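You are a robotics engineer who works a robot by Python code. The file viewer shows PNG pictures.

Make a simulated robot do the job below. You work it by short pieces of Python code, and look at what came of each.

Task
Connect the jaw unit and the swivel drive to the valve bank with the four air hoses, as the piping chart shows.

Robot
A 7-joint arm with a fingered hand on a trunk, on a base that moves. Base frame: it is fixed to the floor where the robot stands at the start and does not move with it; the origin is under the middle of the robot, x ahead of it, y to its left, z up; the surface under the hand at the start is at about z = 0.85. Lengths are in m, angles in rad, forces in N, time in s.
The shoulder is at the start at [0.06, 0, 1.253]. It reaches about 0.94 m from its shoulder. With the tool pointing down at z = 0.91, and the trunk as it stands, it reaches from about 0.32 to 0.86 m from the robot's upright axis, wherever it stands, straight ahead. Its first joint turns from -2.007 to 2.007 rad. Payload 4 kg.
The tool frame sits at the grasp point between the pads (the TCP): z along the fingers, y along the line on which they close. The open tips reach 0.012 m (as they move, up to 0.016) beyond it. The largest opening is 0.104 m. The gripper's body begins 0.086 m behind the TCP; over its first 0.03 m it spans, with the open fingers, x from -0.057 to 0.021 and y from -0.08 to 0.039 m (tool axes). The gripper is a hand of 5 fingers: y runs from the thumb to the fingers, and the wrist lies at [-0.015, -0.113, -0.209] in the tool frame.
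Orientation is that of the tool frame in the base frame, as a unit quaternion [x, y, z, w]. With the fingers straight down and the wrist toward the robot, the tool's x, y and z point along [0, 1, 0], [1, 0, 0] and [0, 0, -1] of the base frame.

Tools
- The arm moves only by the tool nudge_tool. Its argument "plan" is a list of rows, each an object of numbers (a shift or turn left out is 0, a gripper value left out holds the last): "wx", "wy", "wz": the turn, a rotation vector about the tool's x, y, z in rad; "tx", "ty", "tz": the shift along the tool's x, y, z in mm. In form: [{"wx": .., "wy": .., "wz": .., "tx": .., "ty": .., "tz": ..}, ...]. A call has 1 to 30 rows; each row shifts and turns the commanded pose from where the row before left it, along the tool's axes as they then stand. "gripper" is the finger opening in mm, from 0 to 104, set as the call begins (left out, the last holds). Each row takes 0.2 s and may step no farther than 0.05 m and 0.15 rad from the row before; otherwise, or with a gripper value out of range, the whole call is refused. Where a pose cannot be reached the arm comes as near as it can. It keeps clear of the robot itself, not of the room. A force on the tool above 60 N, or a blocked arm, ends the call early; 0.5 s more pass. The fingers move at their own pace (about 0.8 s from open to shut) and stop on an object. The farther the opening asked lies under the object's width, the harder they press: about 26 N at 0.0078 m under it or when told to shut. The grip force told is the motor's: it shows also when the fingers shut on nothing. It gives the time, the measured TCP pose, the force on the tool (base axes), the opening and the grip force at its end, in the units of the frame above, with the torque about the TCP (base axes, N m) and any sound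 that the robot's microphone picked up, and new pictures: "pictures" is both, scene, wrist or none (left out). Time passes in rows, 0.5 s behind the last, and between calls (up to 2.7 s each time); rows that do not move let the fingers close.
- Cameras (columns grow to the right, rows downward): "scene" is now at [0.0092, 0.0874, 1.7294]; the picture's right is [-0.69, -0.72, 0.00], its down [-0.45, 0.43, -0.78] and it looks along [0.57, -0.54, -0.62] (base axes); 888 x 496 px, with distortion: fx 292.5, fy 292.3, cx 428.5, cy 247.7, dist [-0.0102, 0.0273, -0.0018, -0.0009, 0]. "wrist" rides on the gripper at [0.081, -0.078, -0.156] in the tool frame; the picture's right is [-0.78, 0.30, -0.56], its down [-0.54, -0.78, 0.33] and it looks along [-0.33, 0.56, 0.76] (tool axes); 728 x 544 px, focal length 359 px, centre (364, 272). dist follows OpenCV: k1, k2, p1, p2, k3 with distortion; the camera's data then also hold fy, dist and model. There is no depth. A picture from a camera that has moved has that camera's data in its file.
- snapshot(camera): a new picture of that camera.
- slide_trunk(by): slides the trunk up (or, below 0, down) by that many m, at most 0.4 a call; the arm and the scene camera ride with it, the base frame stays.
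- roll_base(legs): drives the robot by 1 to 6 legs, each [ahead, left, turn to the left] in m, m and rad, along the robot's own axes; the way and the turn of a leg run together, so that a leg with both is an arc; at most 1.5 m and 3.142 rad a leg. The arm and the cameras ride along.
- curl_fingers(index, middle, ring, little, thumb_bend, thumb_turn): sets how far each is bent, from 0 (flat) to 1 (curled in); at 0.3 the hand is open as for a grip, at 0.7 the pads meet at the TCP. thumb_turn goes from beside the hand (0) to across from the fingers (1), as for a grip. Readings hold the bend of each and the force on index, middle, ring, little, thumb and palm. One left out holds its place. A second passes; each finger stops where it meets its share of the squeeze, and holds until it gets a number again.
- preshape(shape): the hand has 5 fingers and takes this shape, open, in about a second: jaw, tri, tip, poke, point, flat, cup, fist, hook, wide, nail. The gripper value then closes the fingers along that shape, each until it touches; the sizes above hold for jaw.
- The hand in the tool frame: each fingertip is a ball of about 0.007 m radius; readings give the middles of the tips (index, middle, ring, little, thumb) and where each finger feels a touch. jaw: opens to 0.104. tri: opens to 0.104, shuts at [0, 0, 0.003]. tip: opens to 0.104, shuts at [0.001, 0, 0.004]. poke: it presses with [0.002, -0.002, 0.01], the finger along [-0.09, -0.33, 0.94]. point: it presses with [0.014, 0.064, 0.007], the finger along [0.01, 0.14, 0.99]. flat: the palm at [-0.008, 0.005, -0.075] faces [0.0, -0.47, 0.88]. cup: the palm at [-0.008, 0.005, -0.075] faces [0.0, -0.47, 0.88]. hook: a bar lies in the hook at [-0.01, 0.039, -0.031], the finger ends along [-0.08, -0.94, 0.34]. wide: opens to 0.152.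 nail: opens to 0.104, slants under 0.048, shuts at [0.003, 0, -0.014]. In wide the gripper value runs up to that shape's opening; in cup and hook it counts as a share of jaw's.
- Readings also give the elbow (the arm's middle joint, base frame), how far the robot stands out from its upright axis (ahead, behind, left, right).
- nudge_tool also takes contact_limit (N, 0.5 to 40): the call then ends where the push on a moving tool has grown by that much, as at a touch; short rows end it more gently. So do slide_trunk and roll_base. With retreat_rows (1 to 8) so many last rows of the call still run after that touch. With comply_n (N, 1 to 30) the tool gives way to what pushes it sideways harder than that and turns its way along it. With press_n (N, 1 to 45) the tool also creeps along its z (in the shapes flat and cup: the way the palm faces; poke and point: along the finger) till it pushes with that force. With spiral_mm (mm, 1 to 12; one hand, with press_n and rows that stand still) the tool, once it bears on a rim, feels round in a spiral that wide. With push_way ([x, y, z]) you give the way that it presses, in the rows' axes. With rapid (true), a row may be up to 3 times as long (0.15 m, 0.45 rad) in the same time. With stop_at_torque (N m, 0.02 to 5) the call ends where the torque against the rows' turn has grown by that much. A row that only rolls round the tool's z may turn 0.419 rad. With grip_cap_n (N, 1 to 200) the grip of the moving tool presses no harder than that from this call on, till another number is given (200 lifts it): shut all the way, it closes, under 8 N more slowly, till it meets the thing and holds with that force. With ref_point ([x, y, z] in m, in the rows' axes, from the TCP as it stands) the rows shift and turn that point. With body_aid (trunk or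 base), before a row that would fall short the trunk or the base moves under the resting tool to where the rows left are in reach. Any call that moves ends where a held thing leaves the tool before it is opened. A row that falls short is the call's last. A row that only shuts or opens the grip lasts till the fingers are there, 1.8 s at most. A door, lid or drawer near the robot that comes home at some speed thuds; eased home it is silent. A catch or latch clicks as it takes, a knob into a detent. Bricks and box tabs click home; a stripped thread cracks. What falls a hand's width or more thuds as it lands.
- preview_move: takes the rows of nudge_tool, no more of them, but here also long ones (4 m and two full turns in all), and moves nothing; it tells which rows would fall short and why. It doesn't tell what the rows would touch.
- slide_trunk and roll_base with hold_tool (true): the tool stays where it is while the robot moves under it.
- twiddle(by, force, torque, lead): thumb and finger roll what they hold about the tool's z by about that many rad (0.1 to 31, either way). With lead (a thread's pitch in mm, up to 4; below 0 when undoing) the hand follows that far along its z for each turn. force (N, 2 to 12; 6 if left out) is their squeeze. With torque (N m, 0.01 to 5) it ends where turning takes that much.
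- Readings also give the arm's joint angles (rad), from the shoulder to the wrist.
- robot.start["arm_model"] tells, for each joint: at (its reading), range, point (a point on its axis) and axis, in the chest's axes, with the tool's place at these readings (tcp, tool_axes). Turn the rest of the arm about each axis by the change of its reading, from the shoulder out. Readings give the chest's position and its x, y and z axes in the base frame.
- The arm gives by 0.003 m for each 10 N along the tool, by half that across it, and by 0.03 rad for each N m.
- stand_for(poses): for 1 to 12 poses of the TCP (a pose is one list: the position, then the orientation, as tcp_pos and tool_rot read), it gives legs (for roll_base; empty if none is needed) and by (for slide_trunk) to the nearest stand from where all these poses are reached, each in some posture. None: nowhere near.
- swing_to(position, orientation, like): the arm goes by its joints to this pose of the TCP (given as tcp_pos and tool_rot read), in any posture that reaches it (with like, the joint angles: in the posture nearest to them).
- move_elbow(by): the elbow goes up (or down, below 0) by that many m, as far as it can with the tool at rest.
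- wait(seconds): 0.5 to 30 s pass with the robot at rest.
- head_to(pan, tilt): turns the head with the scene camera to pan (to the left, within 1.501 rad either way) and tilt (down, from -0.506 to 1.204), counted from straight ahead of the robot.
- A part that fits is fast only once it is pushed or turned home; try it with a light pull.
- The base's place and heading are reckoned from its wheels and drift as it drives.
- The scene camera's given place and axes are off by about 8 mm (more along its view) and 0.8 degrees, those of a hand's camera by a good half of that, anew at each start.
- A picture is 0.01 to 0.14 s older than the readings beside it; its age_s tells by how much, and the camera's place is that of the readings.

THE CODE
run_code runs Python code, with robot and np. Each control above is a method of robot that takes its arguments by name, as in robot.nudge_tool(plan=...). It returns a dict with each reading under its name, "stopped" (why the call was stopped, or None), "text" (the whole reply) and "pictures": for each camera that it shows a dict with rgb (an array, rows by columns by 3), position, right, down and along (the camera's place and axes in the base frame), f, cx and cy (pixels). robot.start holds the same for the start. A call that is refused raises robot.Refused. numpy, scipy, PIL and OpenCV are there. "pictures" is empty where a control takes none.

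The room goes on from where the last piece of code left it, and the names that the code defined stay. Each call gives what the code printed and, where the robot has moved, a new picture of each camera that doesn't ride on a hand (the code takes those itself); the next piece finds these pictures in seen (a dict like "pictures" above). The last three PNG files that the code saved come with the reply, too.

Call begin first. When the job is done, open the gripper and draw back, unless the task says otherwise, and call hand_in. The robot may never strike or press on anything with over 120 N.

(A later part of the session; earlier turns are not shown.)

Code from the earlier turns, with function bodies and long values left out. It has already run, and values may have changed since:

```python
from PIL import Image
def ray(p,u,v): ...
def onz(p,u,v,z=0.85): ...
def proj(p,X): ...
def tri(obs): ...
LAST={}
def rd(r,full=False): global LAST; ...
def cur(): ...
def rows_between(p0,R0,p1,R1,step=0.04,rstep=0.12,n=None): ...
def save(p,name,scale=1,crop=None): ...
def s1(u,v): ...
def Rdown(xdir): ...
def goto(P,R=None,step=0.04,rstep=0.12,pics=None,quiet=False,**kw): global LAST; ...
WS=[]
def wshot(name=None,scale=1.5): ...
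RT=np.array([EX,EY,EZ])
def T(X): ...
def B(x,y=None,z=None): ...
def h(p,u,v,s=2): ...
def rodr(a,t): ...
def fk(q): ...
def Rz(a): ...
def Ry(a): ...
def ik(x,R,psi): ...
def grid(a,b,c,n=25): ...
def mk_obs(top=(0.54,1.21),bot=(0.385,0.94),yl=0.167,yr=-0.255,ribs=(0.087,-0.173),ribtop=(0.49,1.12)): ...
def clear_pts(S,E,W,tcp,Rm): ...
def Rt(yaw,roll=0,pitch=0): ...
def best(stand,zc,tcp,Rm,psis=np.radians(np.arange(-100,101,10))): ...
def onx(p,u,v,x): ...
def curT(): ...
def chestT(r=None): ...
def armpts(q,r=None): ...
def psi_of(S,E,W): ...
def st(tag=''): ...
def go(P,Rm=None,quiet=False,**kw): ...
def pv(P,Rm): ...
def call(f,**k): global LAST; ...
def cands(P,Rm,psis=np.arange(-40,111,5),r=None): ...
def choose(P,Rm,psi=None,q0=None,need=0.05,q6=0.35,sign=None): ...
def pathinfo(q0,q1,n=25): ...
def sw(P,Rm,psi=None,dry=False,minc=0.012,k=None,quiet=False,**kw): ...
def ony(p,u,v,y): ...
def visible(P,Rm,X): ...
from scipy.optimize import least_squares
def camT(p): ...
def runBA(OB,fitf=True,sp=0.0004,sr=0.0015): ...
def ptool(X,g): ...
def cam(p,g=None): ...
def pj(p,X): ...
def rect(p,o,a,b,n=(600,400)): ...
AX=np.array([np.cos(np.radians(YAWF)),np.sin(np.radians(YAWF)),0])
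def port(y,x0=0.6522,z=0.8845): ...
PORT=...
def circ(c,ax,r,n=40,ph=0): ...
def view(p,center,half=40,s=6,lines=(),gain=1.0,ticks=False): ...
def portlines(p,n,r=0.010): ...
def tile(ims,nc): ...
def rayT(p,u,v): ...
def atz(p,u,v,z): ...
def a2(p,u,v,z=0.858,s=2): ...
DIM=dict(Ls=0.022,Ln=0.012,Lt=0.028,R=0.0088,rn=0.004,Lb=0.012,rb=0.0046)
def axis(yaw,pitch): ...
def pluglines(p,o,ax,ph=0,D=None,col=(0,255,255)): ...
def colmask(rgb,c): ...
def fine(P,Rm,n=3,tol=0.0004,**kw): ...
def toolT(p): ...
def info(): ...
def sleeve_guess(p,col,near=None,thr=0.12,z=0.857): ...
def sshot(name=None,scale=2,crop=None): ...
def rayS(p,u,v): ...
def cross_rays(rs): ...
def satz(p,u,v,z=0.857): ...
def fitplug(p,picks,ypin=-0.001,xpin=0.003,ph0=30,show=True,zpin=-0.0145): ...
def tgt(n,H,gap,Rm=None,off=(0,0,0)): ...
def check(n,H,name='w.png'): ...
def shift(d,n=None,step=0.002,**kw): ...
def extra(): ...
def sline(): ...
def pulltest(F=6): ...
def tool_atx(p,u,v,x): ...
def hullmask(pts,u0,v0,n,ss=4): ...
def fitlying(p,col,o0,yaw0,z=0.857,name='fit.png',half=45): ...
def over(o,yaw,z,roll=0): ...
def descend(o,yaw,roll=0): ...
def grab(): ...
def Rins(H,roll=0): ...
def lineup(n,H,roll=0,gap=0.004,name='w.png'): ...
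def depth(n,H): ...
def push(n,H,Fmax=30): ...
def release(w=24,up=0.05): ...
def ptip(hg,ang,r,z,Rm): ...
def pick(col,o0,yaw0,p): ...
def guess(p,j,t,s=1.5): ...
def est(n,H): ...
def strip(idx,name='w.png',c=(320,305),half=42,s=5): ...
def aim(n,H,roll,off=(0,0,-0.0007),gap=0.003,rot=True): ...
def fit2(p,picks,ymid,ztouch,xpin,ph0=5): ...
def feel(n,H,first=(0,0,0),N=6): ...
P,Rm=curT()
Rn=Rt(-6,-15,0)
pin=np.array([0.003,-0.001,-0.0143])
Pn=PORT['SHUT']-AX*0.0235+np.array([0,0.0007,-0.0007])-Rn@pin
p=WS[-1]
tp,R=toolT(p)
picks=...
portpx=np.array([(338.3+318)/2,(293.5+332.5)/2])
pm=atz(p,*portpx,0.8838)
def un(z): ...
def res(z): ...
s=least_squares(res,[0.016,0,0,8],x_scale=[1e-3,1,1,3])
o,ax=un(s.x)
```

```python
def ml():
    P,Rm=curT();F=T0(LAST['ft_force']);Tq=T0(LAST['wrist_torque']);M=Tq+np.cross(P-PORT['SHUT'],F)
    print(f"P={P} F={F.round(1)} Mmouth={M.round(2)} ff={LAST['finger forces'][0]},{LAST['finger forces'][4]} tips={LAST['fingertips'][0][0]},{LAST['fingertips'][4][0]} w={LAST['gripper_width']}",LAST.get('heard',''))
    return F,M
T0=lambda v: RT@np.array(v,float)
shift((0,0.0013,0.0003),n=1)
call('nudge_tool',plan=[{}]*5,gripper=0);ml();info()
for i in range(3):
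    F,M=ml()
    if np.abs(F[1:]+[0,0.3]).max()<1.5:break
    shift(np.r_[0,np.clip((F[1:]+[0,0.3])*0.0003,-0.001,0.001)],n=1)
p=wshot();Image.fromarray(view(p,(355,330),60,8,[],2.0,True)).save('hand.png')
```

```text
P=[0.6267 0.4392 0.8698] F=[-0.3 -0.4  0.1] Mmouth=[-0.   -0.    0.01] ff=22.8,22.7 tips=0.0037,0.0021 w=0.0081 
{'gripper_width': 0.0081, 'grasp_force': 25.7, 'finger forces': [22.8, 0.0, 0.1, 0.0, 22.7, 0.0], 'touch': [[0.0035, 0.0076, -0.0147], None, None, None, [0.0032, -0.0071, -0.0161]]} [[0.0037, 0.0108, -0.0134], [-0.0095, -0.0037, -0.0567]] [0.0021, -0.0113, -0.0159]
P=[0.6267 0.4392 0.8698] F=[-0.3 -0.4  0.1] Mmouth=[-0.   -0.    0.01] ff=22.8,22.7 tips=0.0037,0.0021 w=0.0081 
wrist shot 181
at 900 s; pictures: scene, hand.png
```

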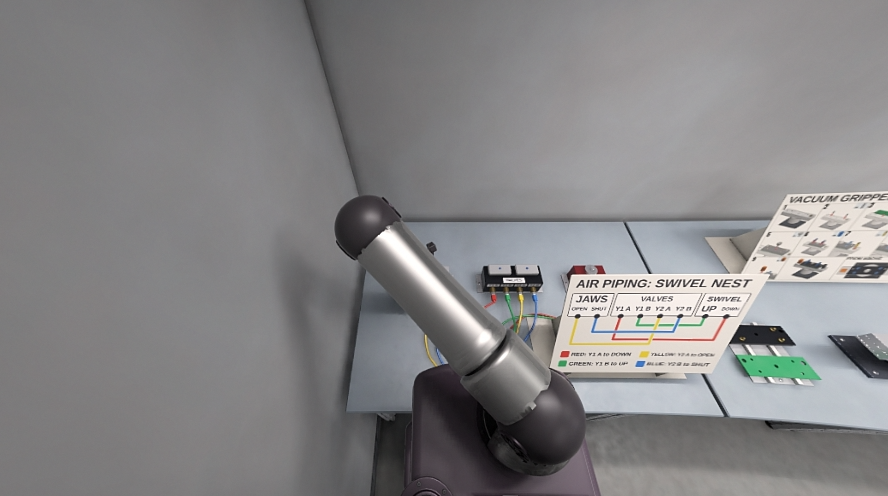

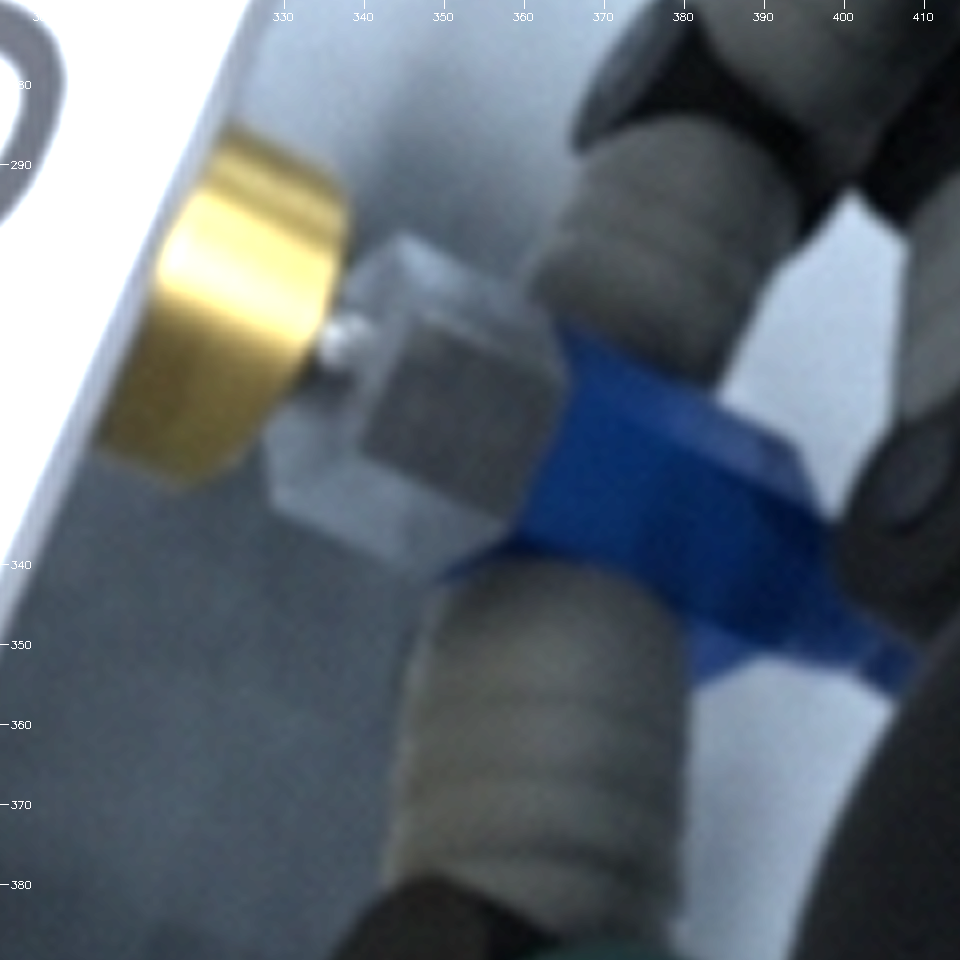

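```python
def push2(Fmax=31,maxtravel=0.013):
    x0=curT()[0][0];F,M=ml()
    for i in range(30):
        lat=np.array([0,-M[2],M[1]]);lat=np.where(np.abs(lat)>0.04,np.clip(lat*0.006,-0.0008,0.0008),0)
        shift(AX*(0.0025 if F[0]>-12 else 0.0015)+lat,n=1);F,M=ml()
        if 'snap' in str(LAST.get('heard','')):return True
        if LAST['stopped'] or F[0]<-Fmax or curT()[0][0]-x0>maxtravel or LAST['gripper_width']<0.004:return False
    return False
ok=push2();print(ok)
p=wshot();Image.fromarray(view(p,(355,330),60,8,[],2.5,True)).save('hand.png')
```

```text
P=[0.6267 0.4392 0.8698] F=[-0.3 -0.4  0.1] Mmouth=[-0.   -0.    0.01] ff=22.8,22.7 tips=0.0037,0.0021 w=0.0081 
P=[0.6276 0.4388 0.8697] F=[-4.2  0.  -0.1] Mmouth=[ 0.01  0.04 -0.03] ff=22.1,22.0 tips=0.0037,0.0021 w=0.0079 
P=[0.6281 0.4386 0.8696] F=[-6.7  0.6 -0.8] Mmouth=[ 0.01 -0.01 -0.03] ff=22.0,22.1 tips=0.0037,0.0011 w=0.0079 
P=[0.6286 0.4381 0.8686] F=[-11.1  -0.3  -0.3] Mmouth=[-0.01 -0.01 -0.02] ff=21.9,22.3 tips=0.0037,0.0011 w=0.0078 
P=[0.6304 0.4398 0.8687] F=[-13.2   1.4  -0.5] Mmouth=[ 0.01 -0.   -0.02] ff=21.5,22.9 tips=0.0037,0.0011 w=0.0078 
P=[0.6309 0.4398 0.8684] F=[-16.8   0.5   1. ] Mmouth=[0.01 0.02 0.02] ff=21.4,23.2 tips=0.0037,0.0011 w=0.0078 
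P=[0.6307 0.4381 0.8688] F=[-17.8   0.7  -0.1] Mmouth=[-0.    0.01 -0.03] ff=21.3,22.6 tips=0.0037,0.0011 w=0.0079 
P=[0.6315 0.4362 0.8682] F=[-18.8   0.8   0.9] Mmouth=[ 0.01  0.08 -0.1 ] ff=20.9,23.0 tips=0.0037,-0.0017 w=0.0078 
P=[0.6373 0.4383 0.8691] F=[-16.4  -0.2   1. ] Mmouth=[ 0.    0.06 -0.04] ff=21.8,22.8 tips=0.0046,-0.0004 w=0.0077 snap
True
wrist shot 182
at 904 s; pictures: scene, hand.png
```

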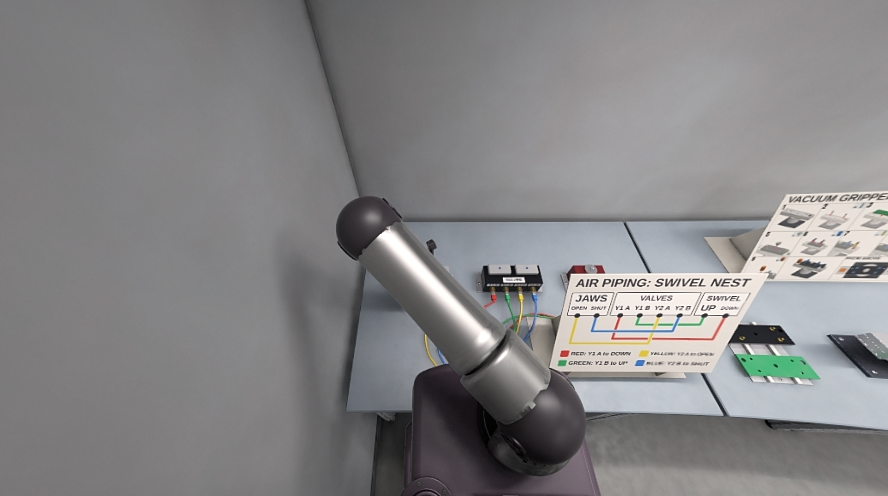

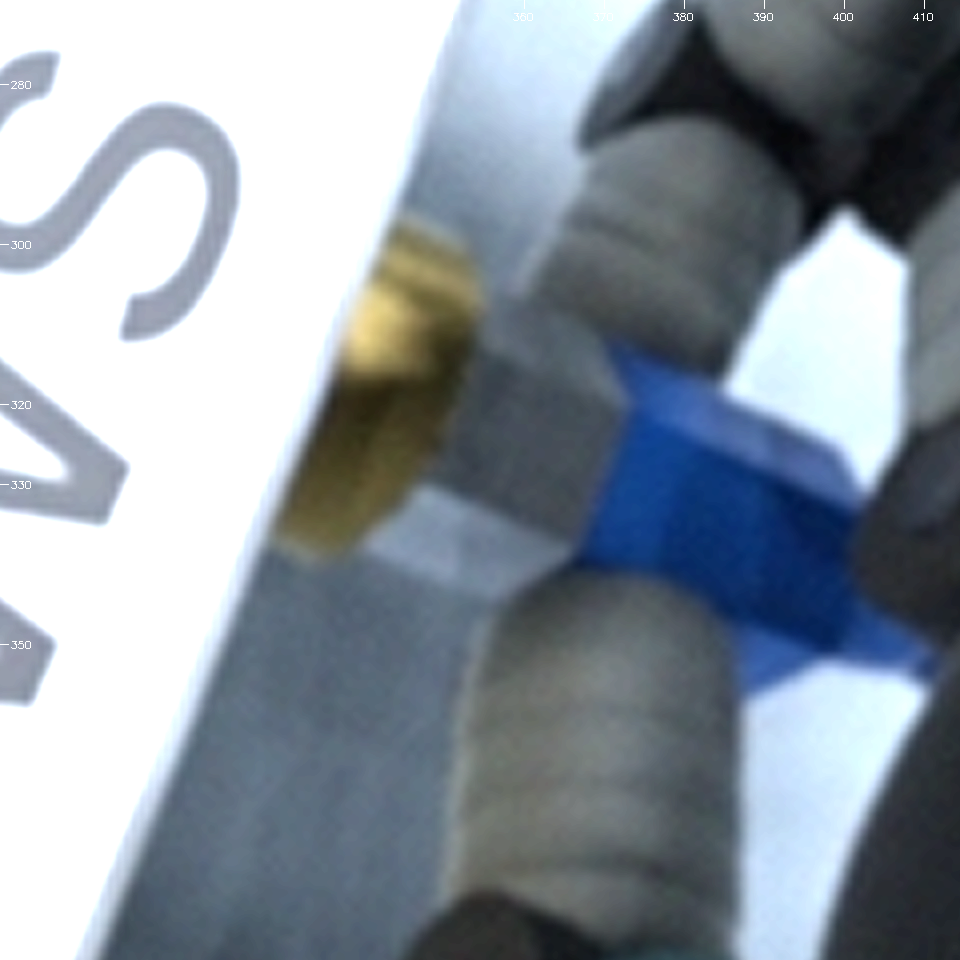

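```python
p=pulltest();Image.fromarray(view(p,(345,320),85,5,[],1.8,True)).save('hand.png')
release(w=20,up=0.08)
wshot('w.png',1.5);
```

```text
P=[0.6355 0.4378 0.8687] F=[-12.   -0.6   1. ] w=0.0077 g=26.3 ff=(22.3, 23.1) tips=(0.0043, -0.0004)  
P=[0.636  0.4383 0.8695] F=[-6.3 -1.4 -0.5] w=0.0077 g=26.1 ff=(23.3, 22.4) tips=(0.0043, 0.0006)  
P=[0.6357 0.4383 0.8694] F=[-4.4 -0.4  0.4] w=0.0077 g=26.0 ff=(23.4, 22.7) tips=(0.0043, 0.0006)  
P=[0.6355 0.4384 0.8694] F=[-3.1 -1.4 -0.8] w=0.0077 g=26.2 ff=(23.6, 22.6) tips=(0.0043, 0.0006)  
P=[0.6336 0.4386 0.8694] F=[-0.2 -1.7  0.5] w=0.0077 g=25.9 ff=(24.1, 22.4) tips=(0.0043, 0.0013)  
P=[0.6331 0.4388 0.8696] F=[ 3.3 -1.1  0.1] w=0.0077 g=26.5 ff=(24.0, 22.5) tips=(0.0043, 0.0013)  
P=[0.6333 0.4389 0.8711] F=[ 6.6 -1.   0.1] w=0.0077 g=25.4 ff=(24.2, 22.4) tips=(0.0043, 0.0017)  
wrist shot 183
P=[0.6342 0.4389 0.8709] F=[ 0.2 -0.1 -0.8] w=0.0072 g=26.0 ff=(22.4, 21.5) tips=(0.0043, 0.0007)  
P=[0.6359 0.4388 0.8705] F=[ 0.4 -0.3  1.4] w=0.0212 g=0.0 ff=(0.0, 0.0) tips=(0.0019, 0.0018)  
P=[0.635  0.4348 0.8903] F=[-1.   0.2 -0.1] w=0.0212 g=0.1 ff=(0.0, 0.0) tips=(0.0027, 0.0018)  
 t=914.0 P=[0.6348 0.4327 0.9689] ypr=(-6.1,-0.0,-14.9) F=[-0.1 -0.9 -1. ] w=0.0213 g=0.0 zc=1.317 psi=25 q=[-0.85  1.   -0.51  1.89  0.21  0.56  1.99] cl={'up': 0.147, 'fore': 0.152, 'hand': 0.211, 'cam': 0.251}  
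wrist shot 184
at 914 s; pictures: scene, hand.png, w.png
```

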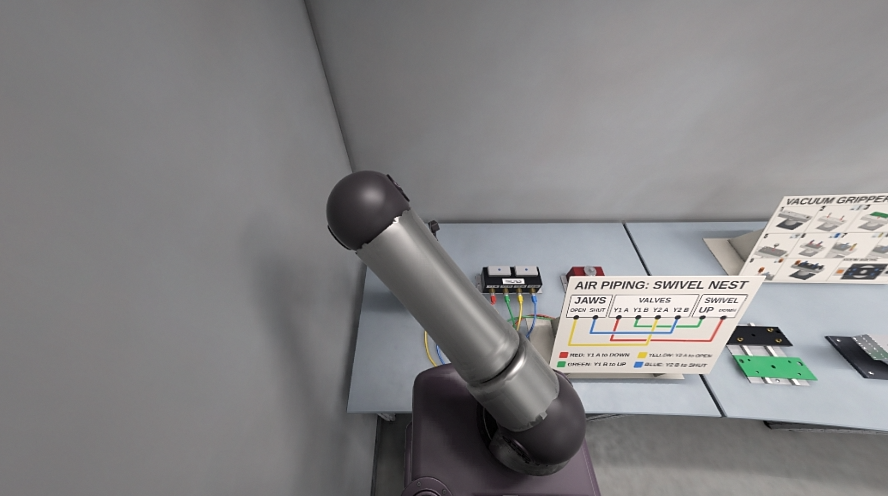

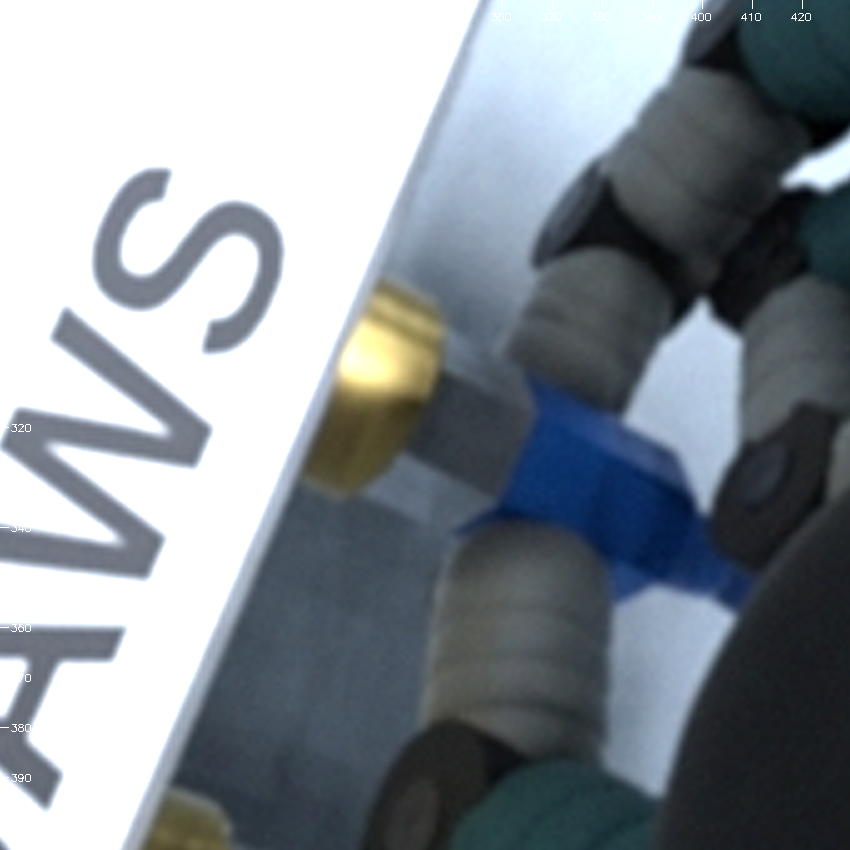

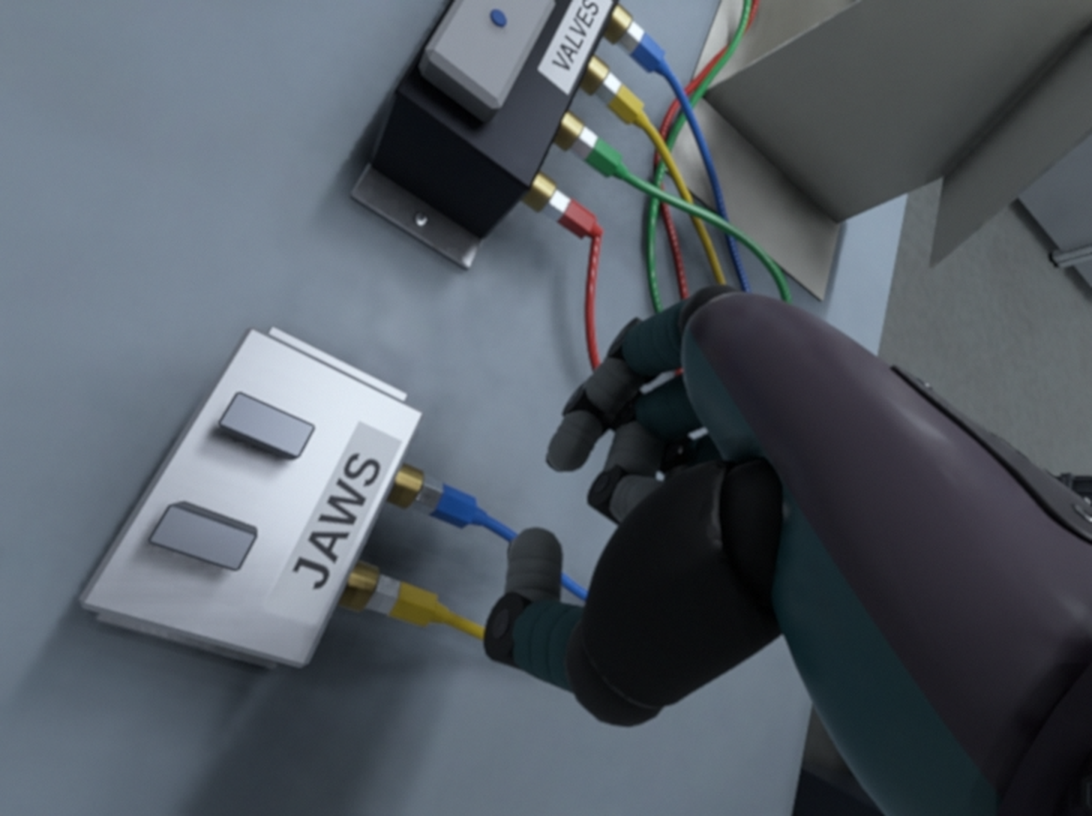

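```python
sw((0.64,0.33,1.0),Rt(0,-6),psi=42,sign=1)
sw((0.635,0.21,0.975),Rt(0,-8),psi=62,sign=1)
p=wshot('w.png',1.5)
ims=[view(p,np.ravel(pj(p,PORT[n]-AX*0.008)),r,int(round(160/r)),[],1.3,False) for n,r in [('Y1A',40),('Y1B',40),('Y2A',40),('Y2B',32),('UP',20),('DOWN',20)]]
Image.fromarray(np.vstack([np.hstack(ims[:3]),np.hstack(ims[3:])])).save('ports.png')
```

```text
plan psi 42 [-0.94  1.09 -0.82  1.98  0.43  0.52  1.56] {'up': 0.116, 'fore': 0.121, 'hand': 0.16, 'cam': 0.249} zmin 0.970 dev [0.001 0.002 0.005]
 t=915.2 P=[0.6401 0.3307 1.0011] ypr=(-0.1,-0.1,-6.1) F=[-0.2 -0.6 -0.4] w=0.0212 g=0.1 zc=1.317 psi=41 q=[-0.93  1.08 -0.81  1.98  0.41  0.52  1.58] cl={'up': 0.12, 'fore': 0.125, 'hand': 0.16, 'cam': 0.249}  
plan psi 62 [-0.77  1.36 -1.03  2.01  1.25  0.55  0.64] {'up': 0.119, 'fore': 0.106, 'hand': 0.083, 'cam': 0.174} zmin 0.975 dev [0.006 0.002 0.006]
 t=917.0 P=[0.6353 0.2108 0.9753] ypr=(-0.2,-0.3,-8.1) F=[-0.  -0.3  0.8] w=0.0212 g=0.0 zc=1.317 psi=59 q=[-0.74  1.32 -0.99  2.01  1.19  0.51  0.68] cl={'up': 0.139, 'fore': 0.105, 'hand': 0.083, 'cam': 0.176}  
wrist shot 185
at 917 s; pictures: scene, w.png, ports.png
```

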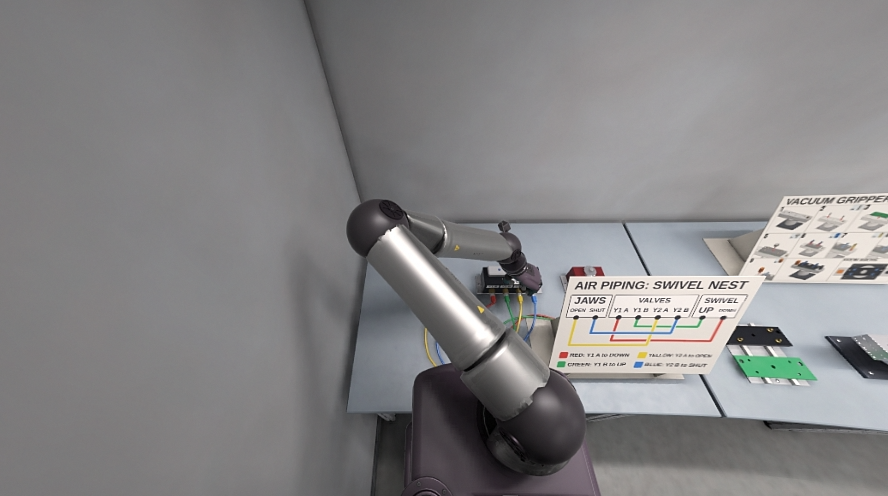

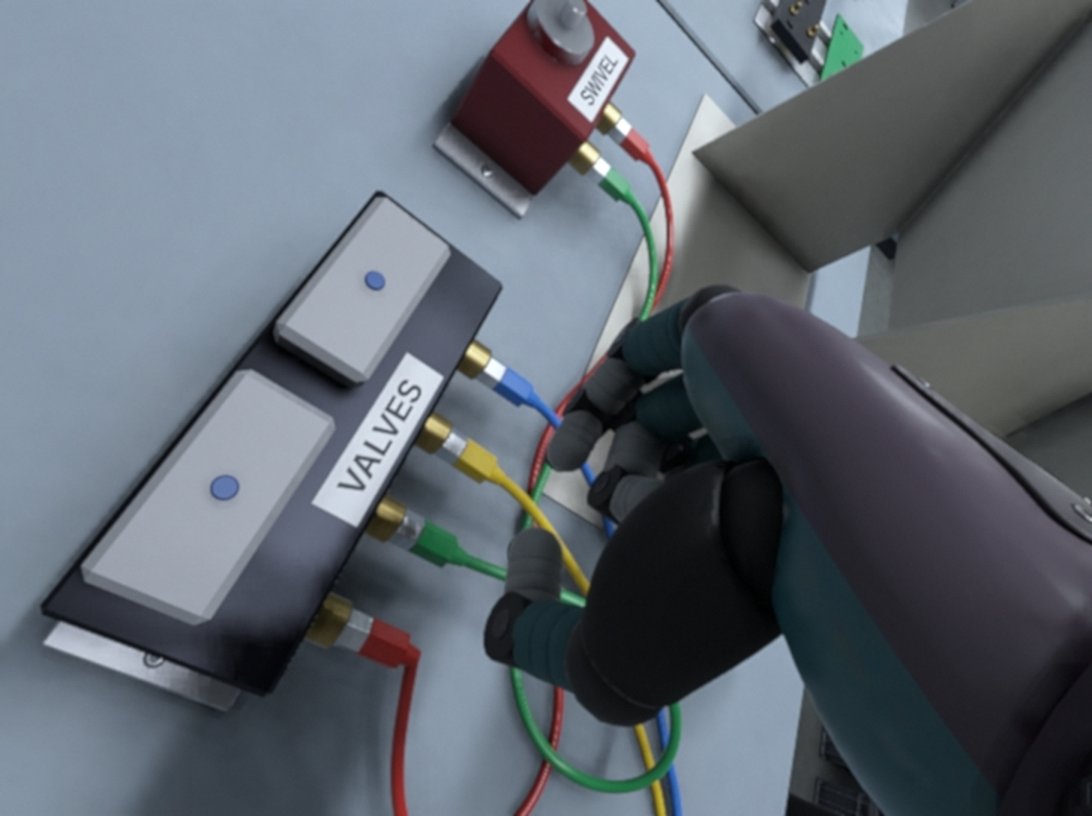

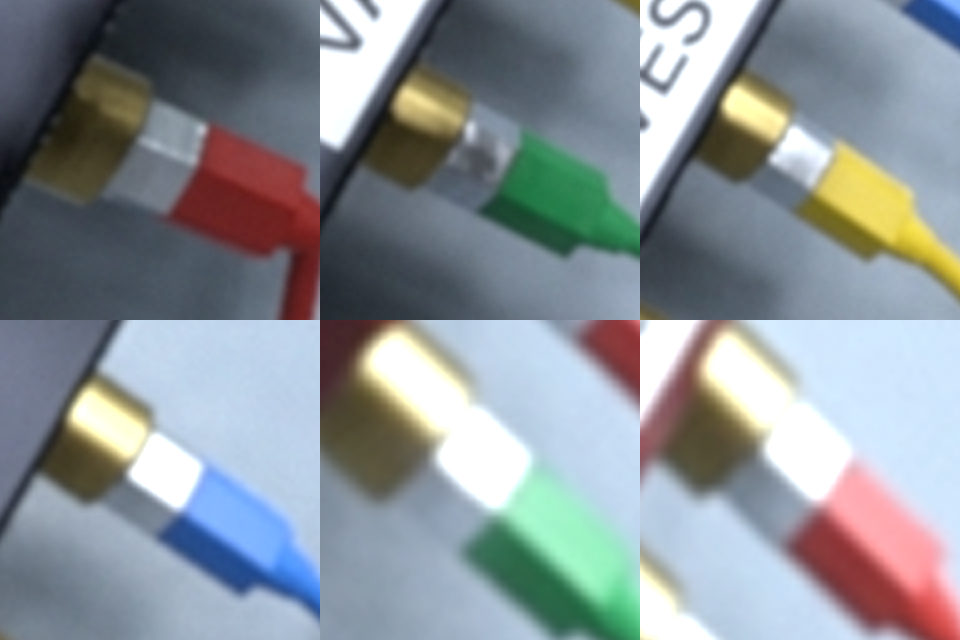

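```python
sw((0.66,0.30,1.05),Rt(10,0),psi=45,sign=1)
sw((0.74,0.38,1.15),Rt(50),psi=0,sign=1)
go((0.78,0.36,1.28),Rt(70),step=0.02)
p=sshot('s.png',6,(400,250,620,400))
wshot('w.png',1.5);
```

```text
plan psi 45 [-1.    1.04 -0.95  2.01  0.3   0.49  1.45] {'up': 0.115, 'fore': 0.105, 'hand': 0.082, 'cam': 0.174} zmin 0.975 dev [0.004 0.003 0.003]
 t=918.8 P=[0.6604 0.3001 1.0497] ypr=(10.0,-0.1,-0.1) F=[ 0.1 -0.2 -0.5] w=0.0212 g=0.0 zc=1.317 psi=45 q=[-1.    1.04 -0.95  2.02  0.31  0.48  1.44] cl={'up': 0.114, 'fore': 0.119, 'hand': 0.133, 'cam': 0.243}  
plan psi 0 [-0.3   0.5   0.    1.93 -1.08  0.61  1.87] {'up': 0.114, 'fore': 0.119, 'hand': 0.131, 'cam': 0.223} zmin 1.037 dev [0.048 0.004 0.053]
 t=921.3 P=[0.7399 0.3794 1.1515] ypr=(50.0,-0.3,0.0) F=[ 0.3 -0.5 -0.1] w=0.0212 g=0.0 zc=1.317 psi=1 q=[-0.33  0.5  -0.04  1.93 -1.05  0.6   1.86] cl={'up': 0.3, 'fore': 0.258, 'hand': 0.233, 'cam': 0.223}  
 t=923.1 P=[0.7789 0.3597 1.2802] ypr=(69.9,0.0,0.0) F=[0.3 0.4 0.6] w=0.0212 g=0.0 zc=1.325 psi=-3 q=[ 0.    0.3   0.18  1.79 -0.67  0.57  0.98] cl={'up': 0.305, 'fore': 0.289, 'hand': 0.2, 'cam': 0.237}  
wrist shot 186
at 923 s; pictures: scene, s.png, w.png
```

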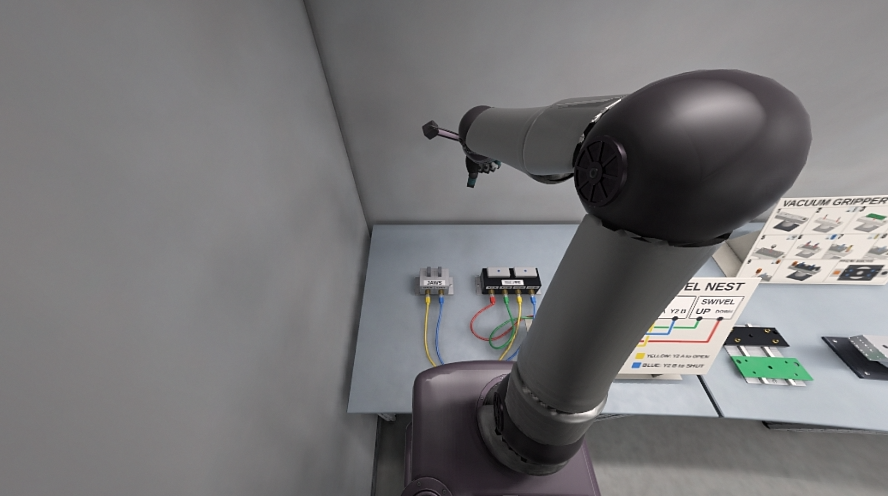

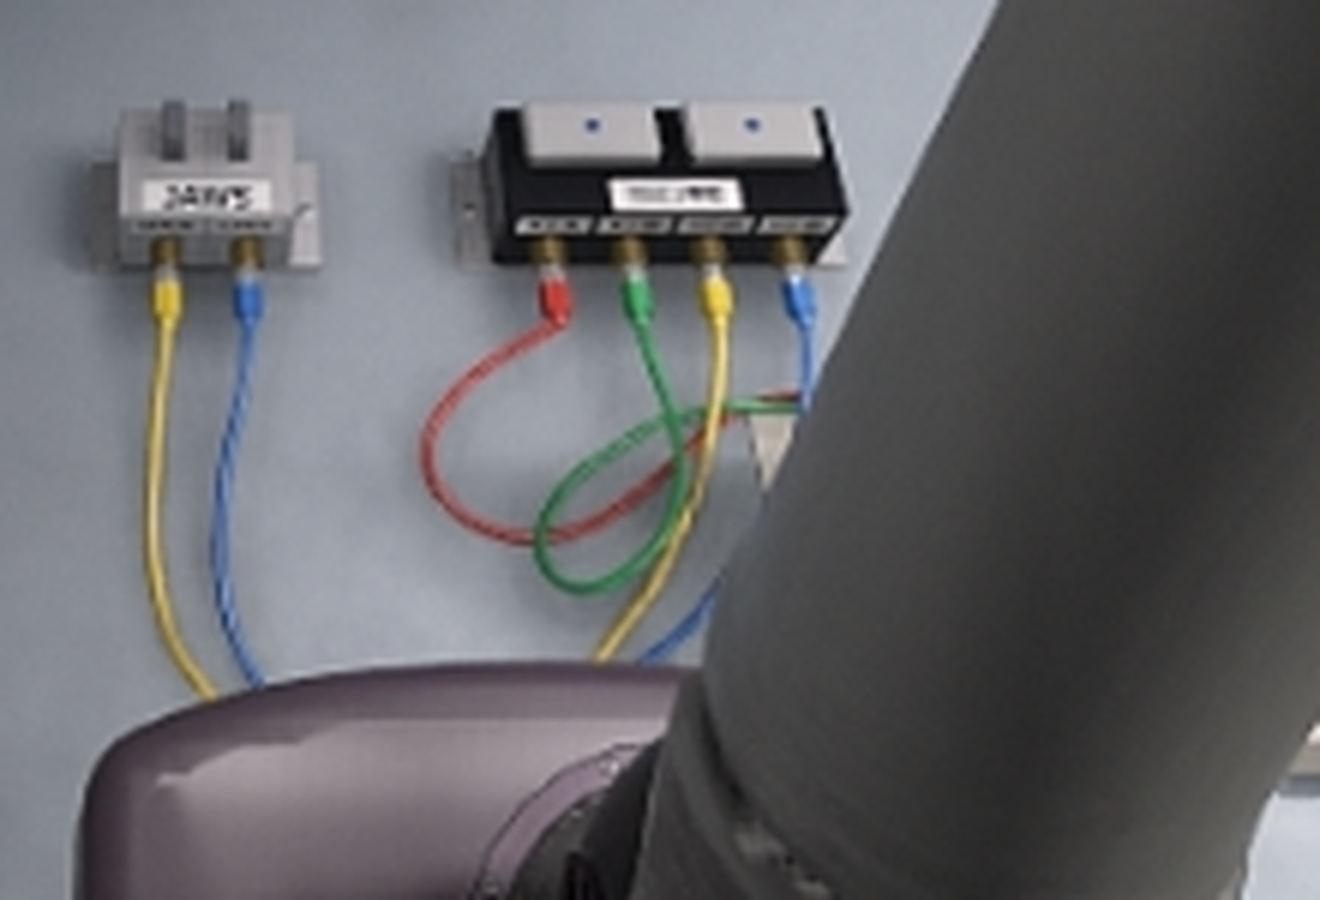

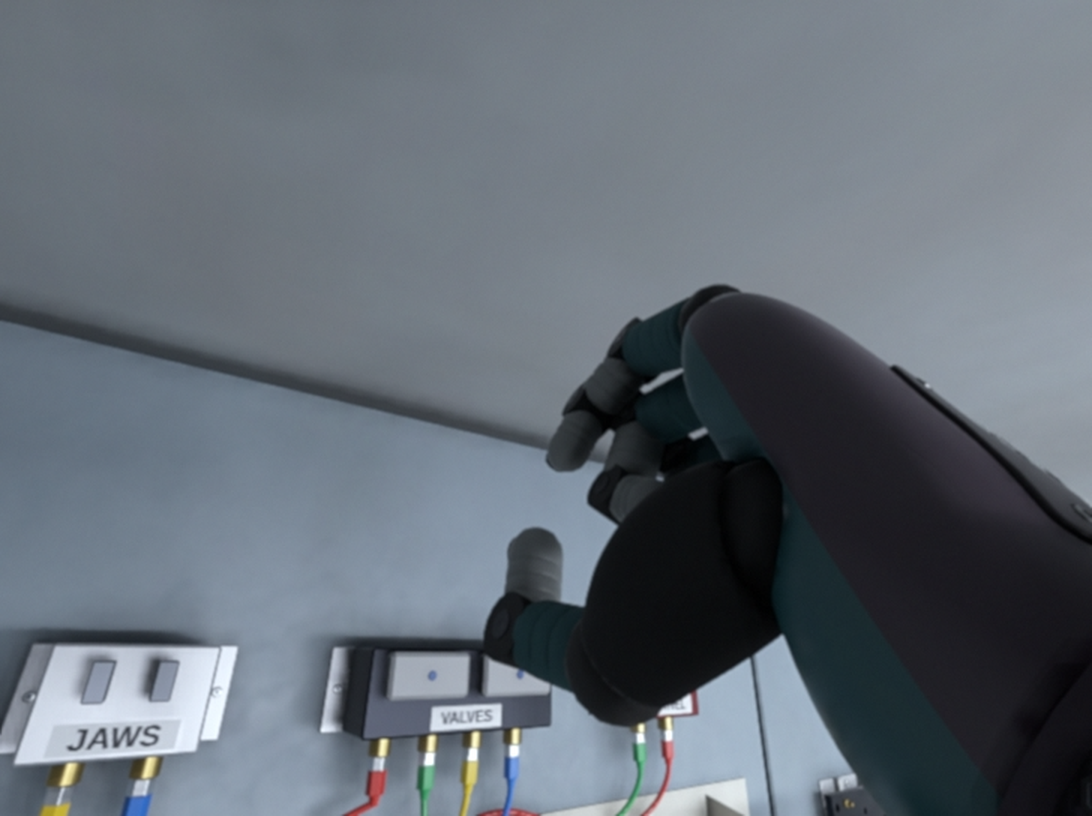

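```python
call('nudge_tool',plan=[{}]*4,gripper=90)
go((0.68,0.42,1.27),Rt(70),step=0.02)
call('wait',seconds=5);st();info()
wshot('w.png',1.5);sshot('s.png',2,None);
```

```text
t=926.3 P=[0.6797 0.4202 1.2692] ypr=(70.3,0.1,0.3) F=[-0.5  0.1 -0.2] w=0.0896 g=0.0 zc=1.325 psi=-1 q=[-0.18  0.1   0.2   2.07 -0.8   0.61  1.31] cl={'up': 0.305, 'fore': 0.256, 'hand': 0.254, 'cam': 0.192}  
 t=931.3 P=[0.6801 0.4204 1.2691] ypr=(70.3,0.0,0.2) F=[-0.7 -0.3  0.1] w=0.0896 g=0.0 zc=1.325 psi=-1 q=[-0.18  0.1   0.2   2.07 -0.8   0.61  1.3 ] cl={'up': 0.305, 'fore': 0.256, 'hand': 0.255, 'cam': 0.192}  
{'gripper_width': 0.0896, 'grasp_force': 0.0, 'finger forces': [0.1, 0.1, 0.0, 0.0, 0.0, 0.0]} [[0.0004, 0.0517, 0.0034], [-0.0091, -0.0043, -0.047]] [0.0002, -0.053, 0.0034]
wrist shot 187
at 931 s; pictures: scene, w.png, s.png
```

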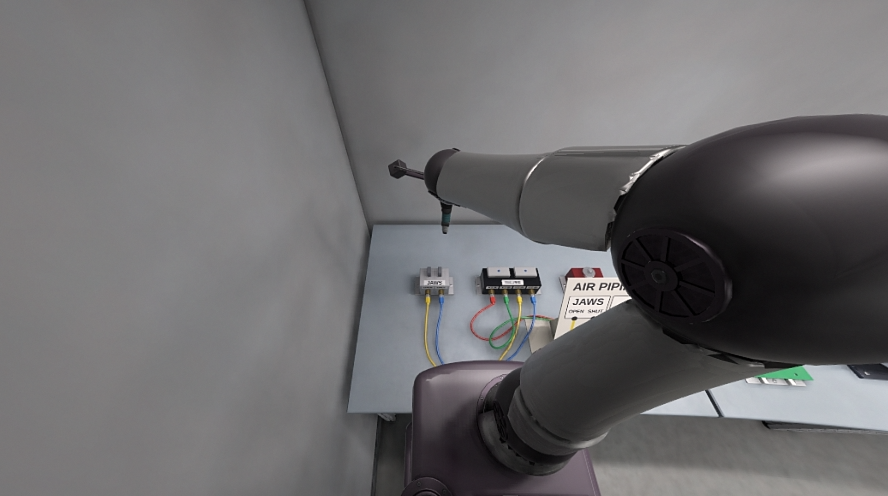

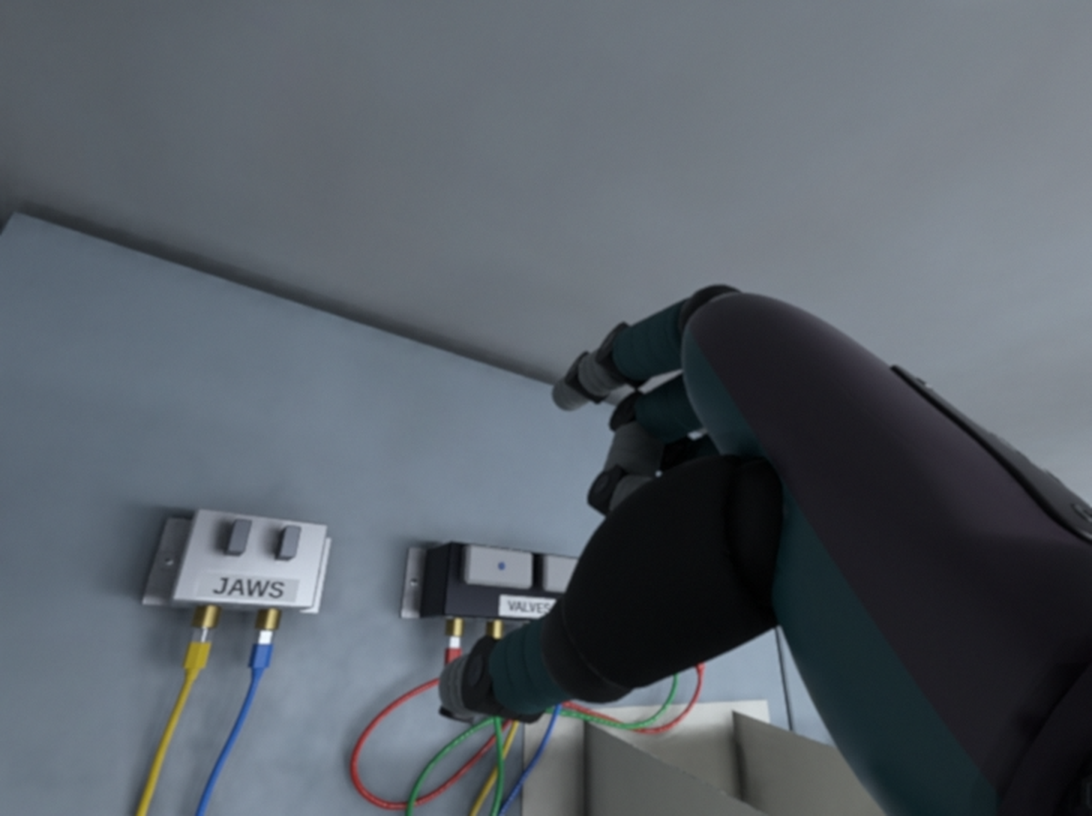

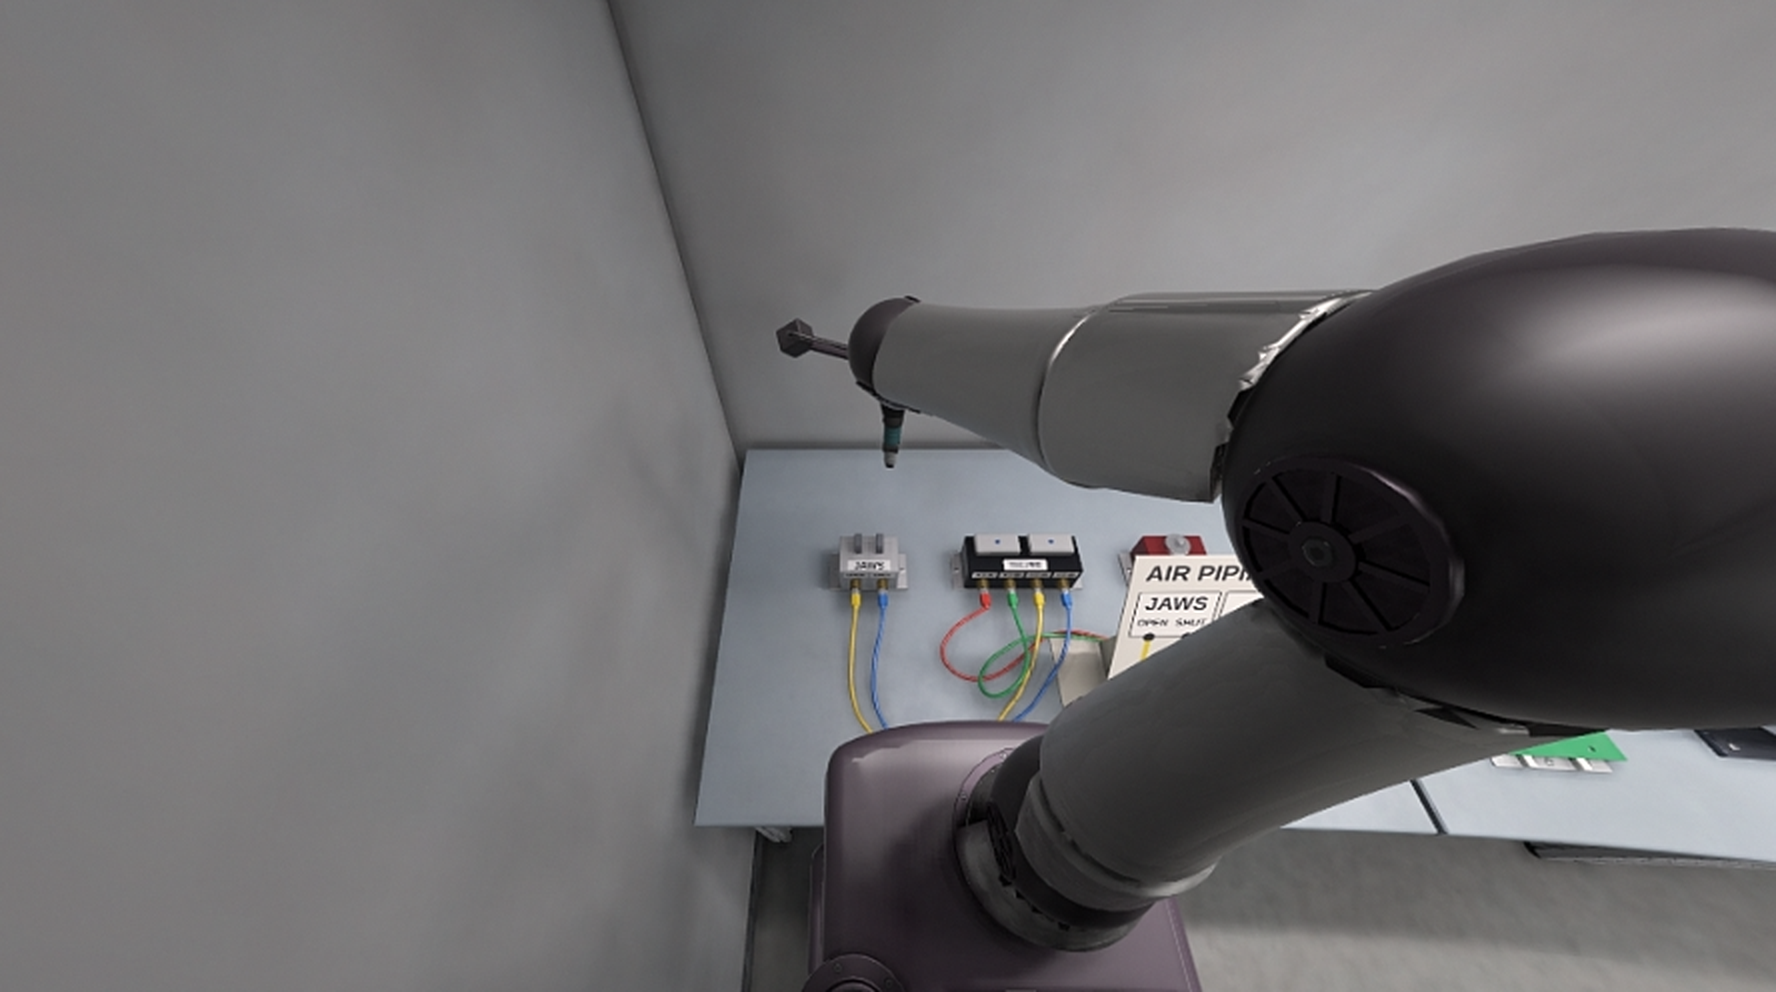

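Request:
hand_in()

```text
Handed in.
```

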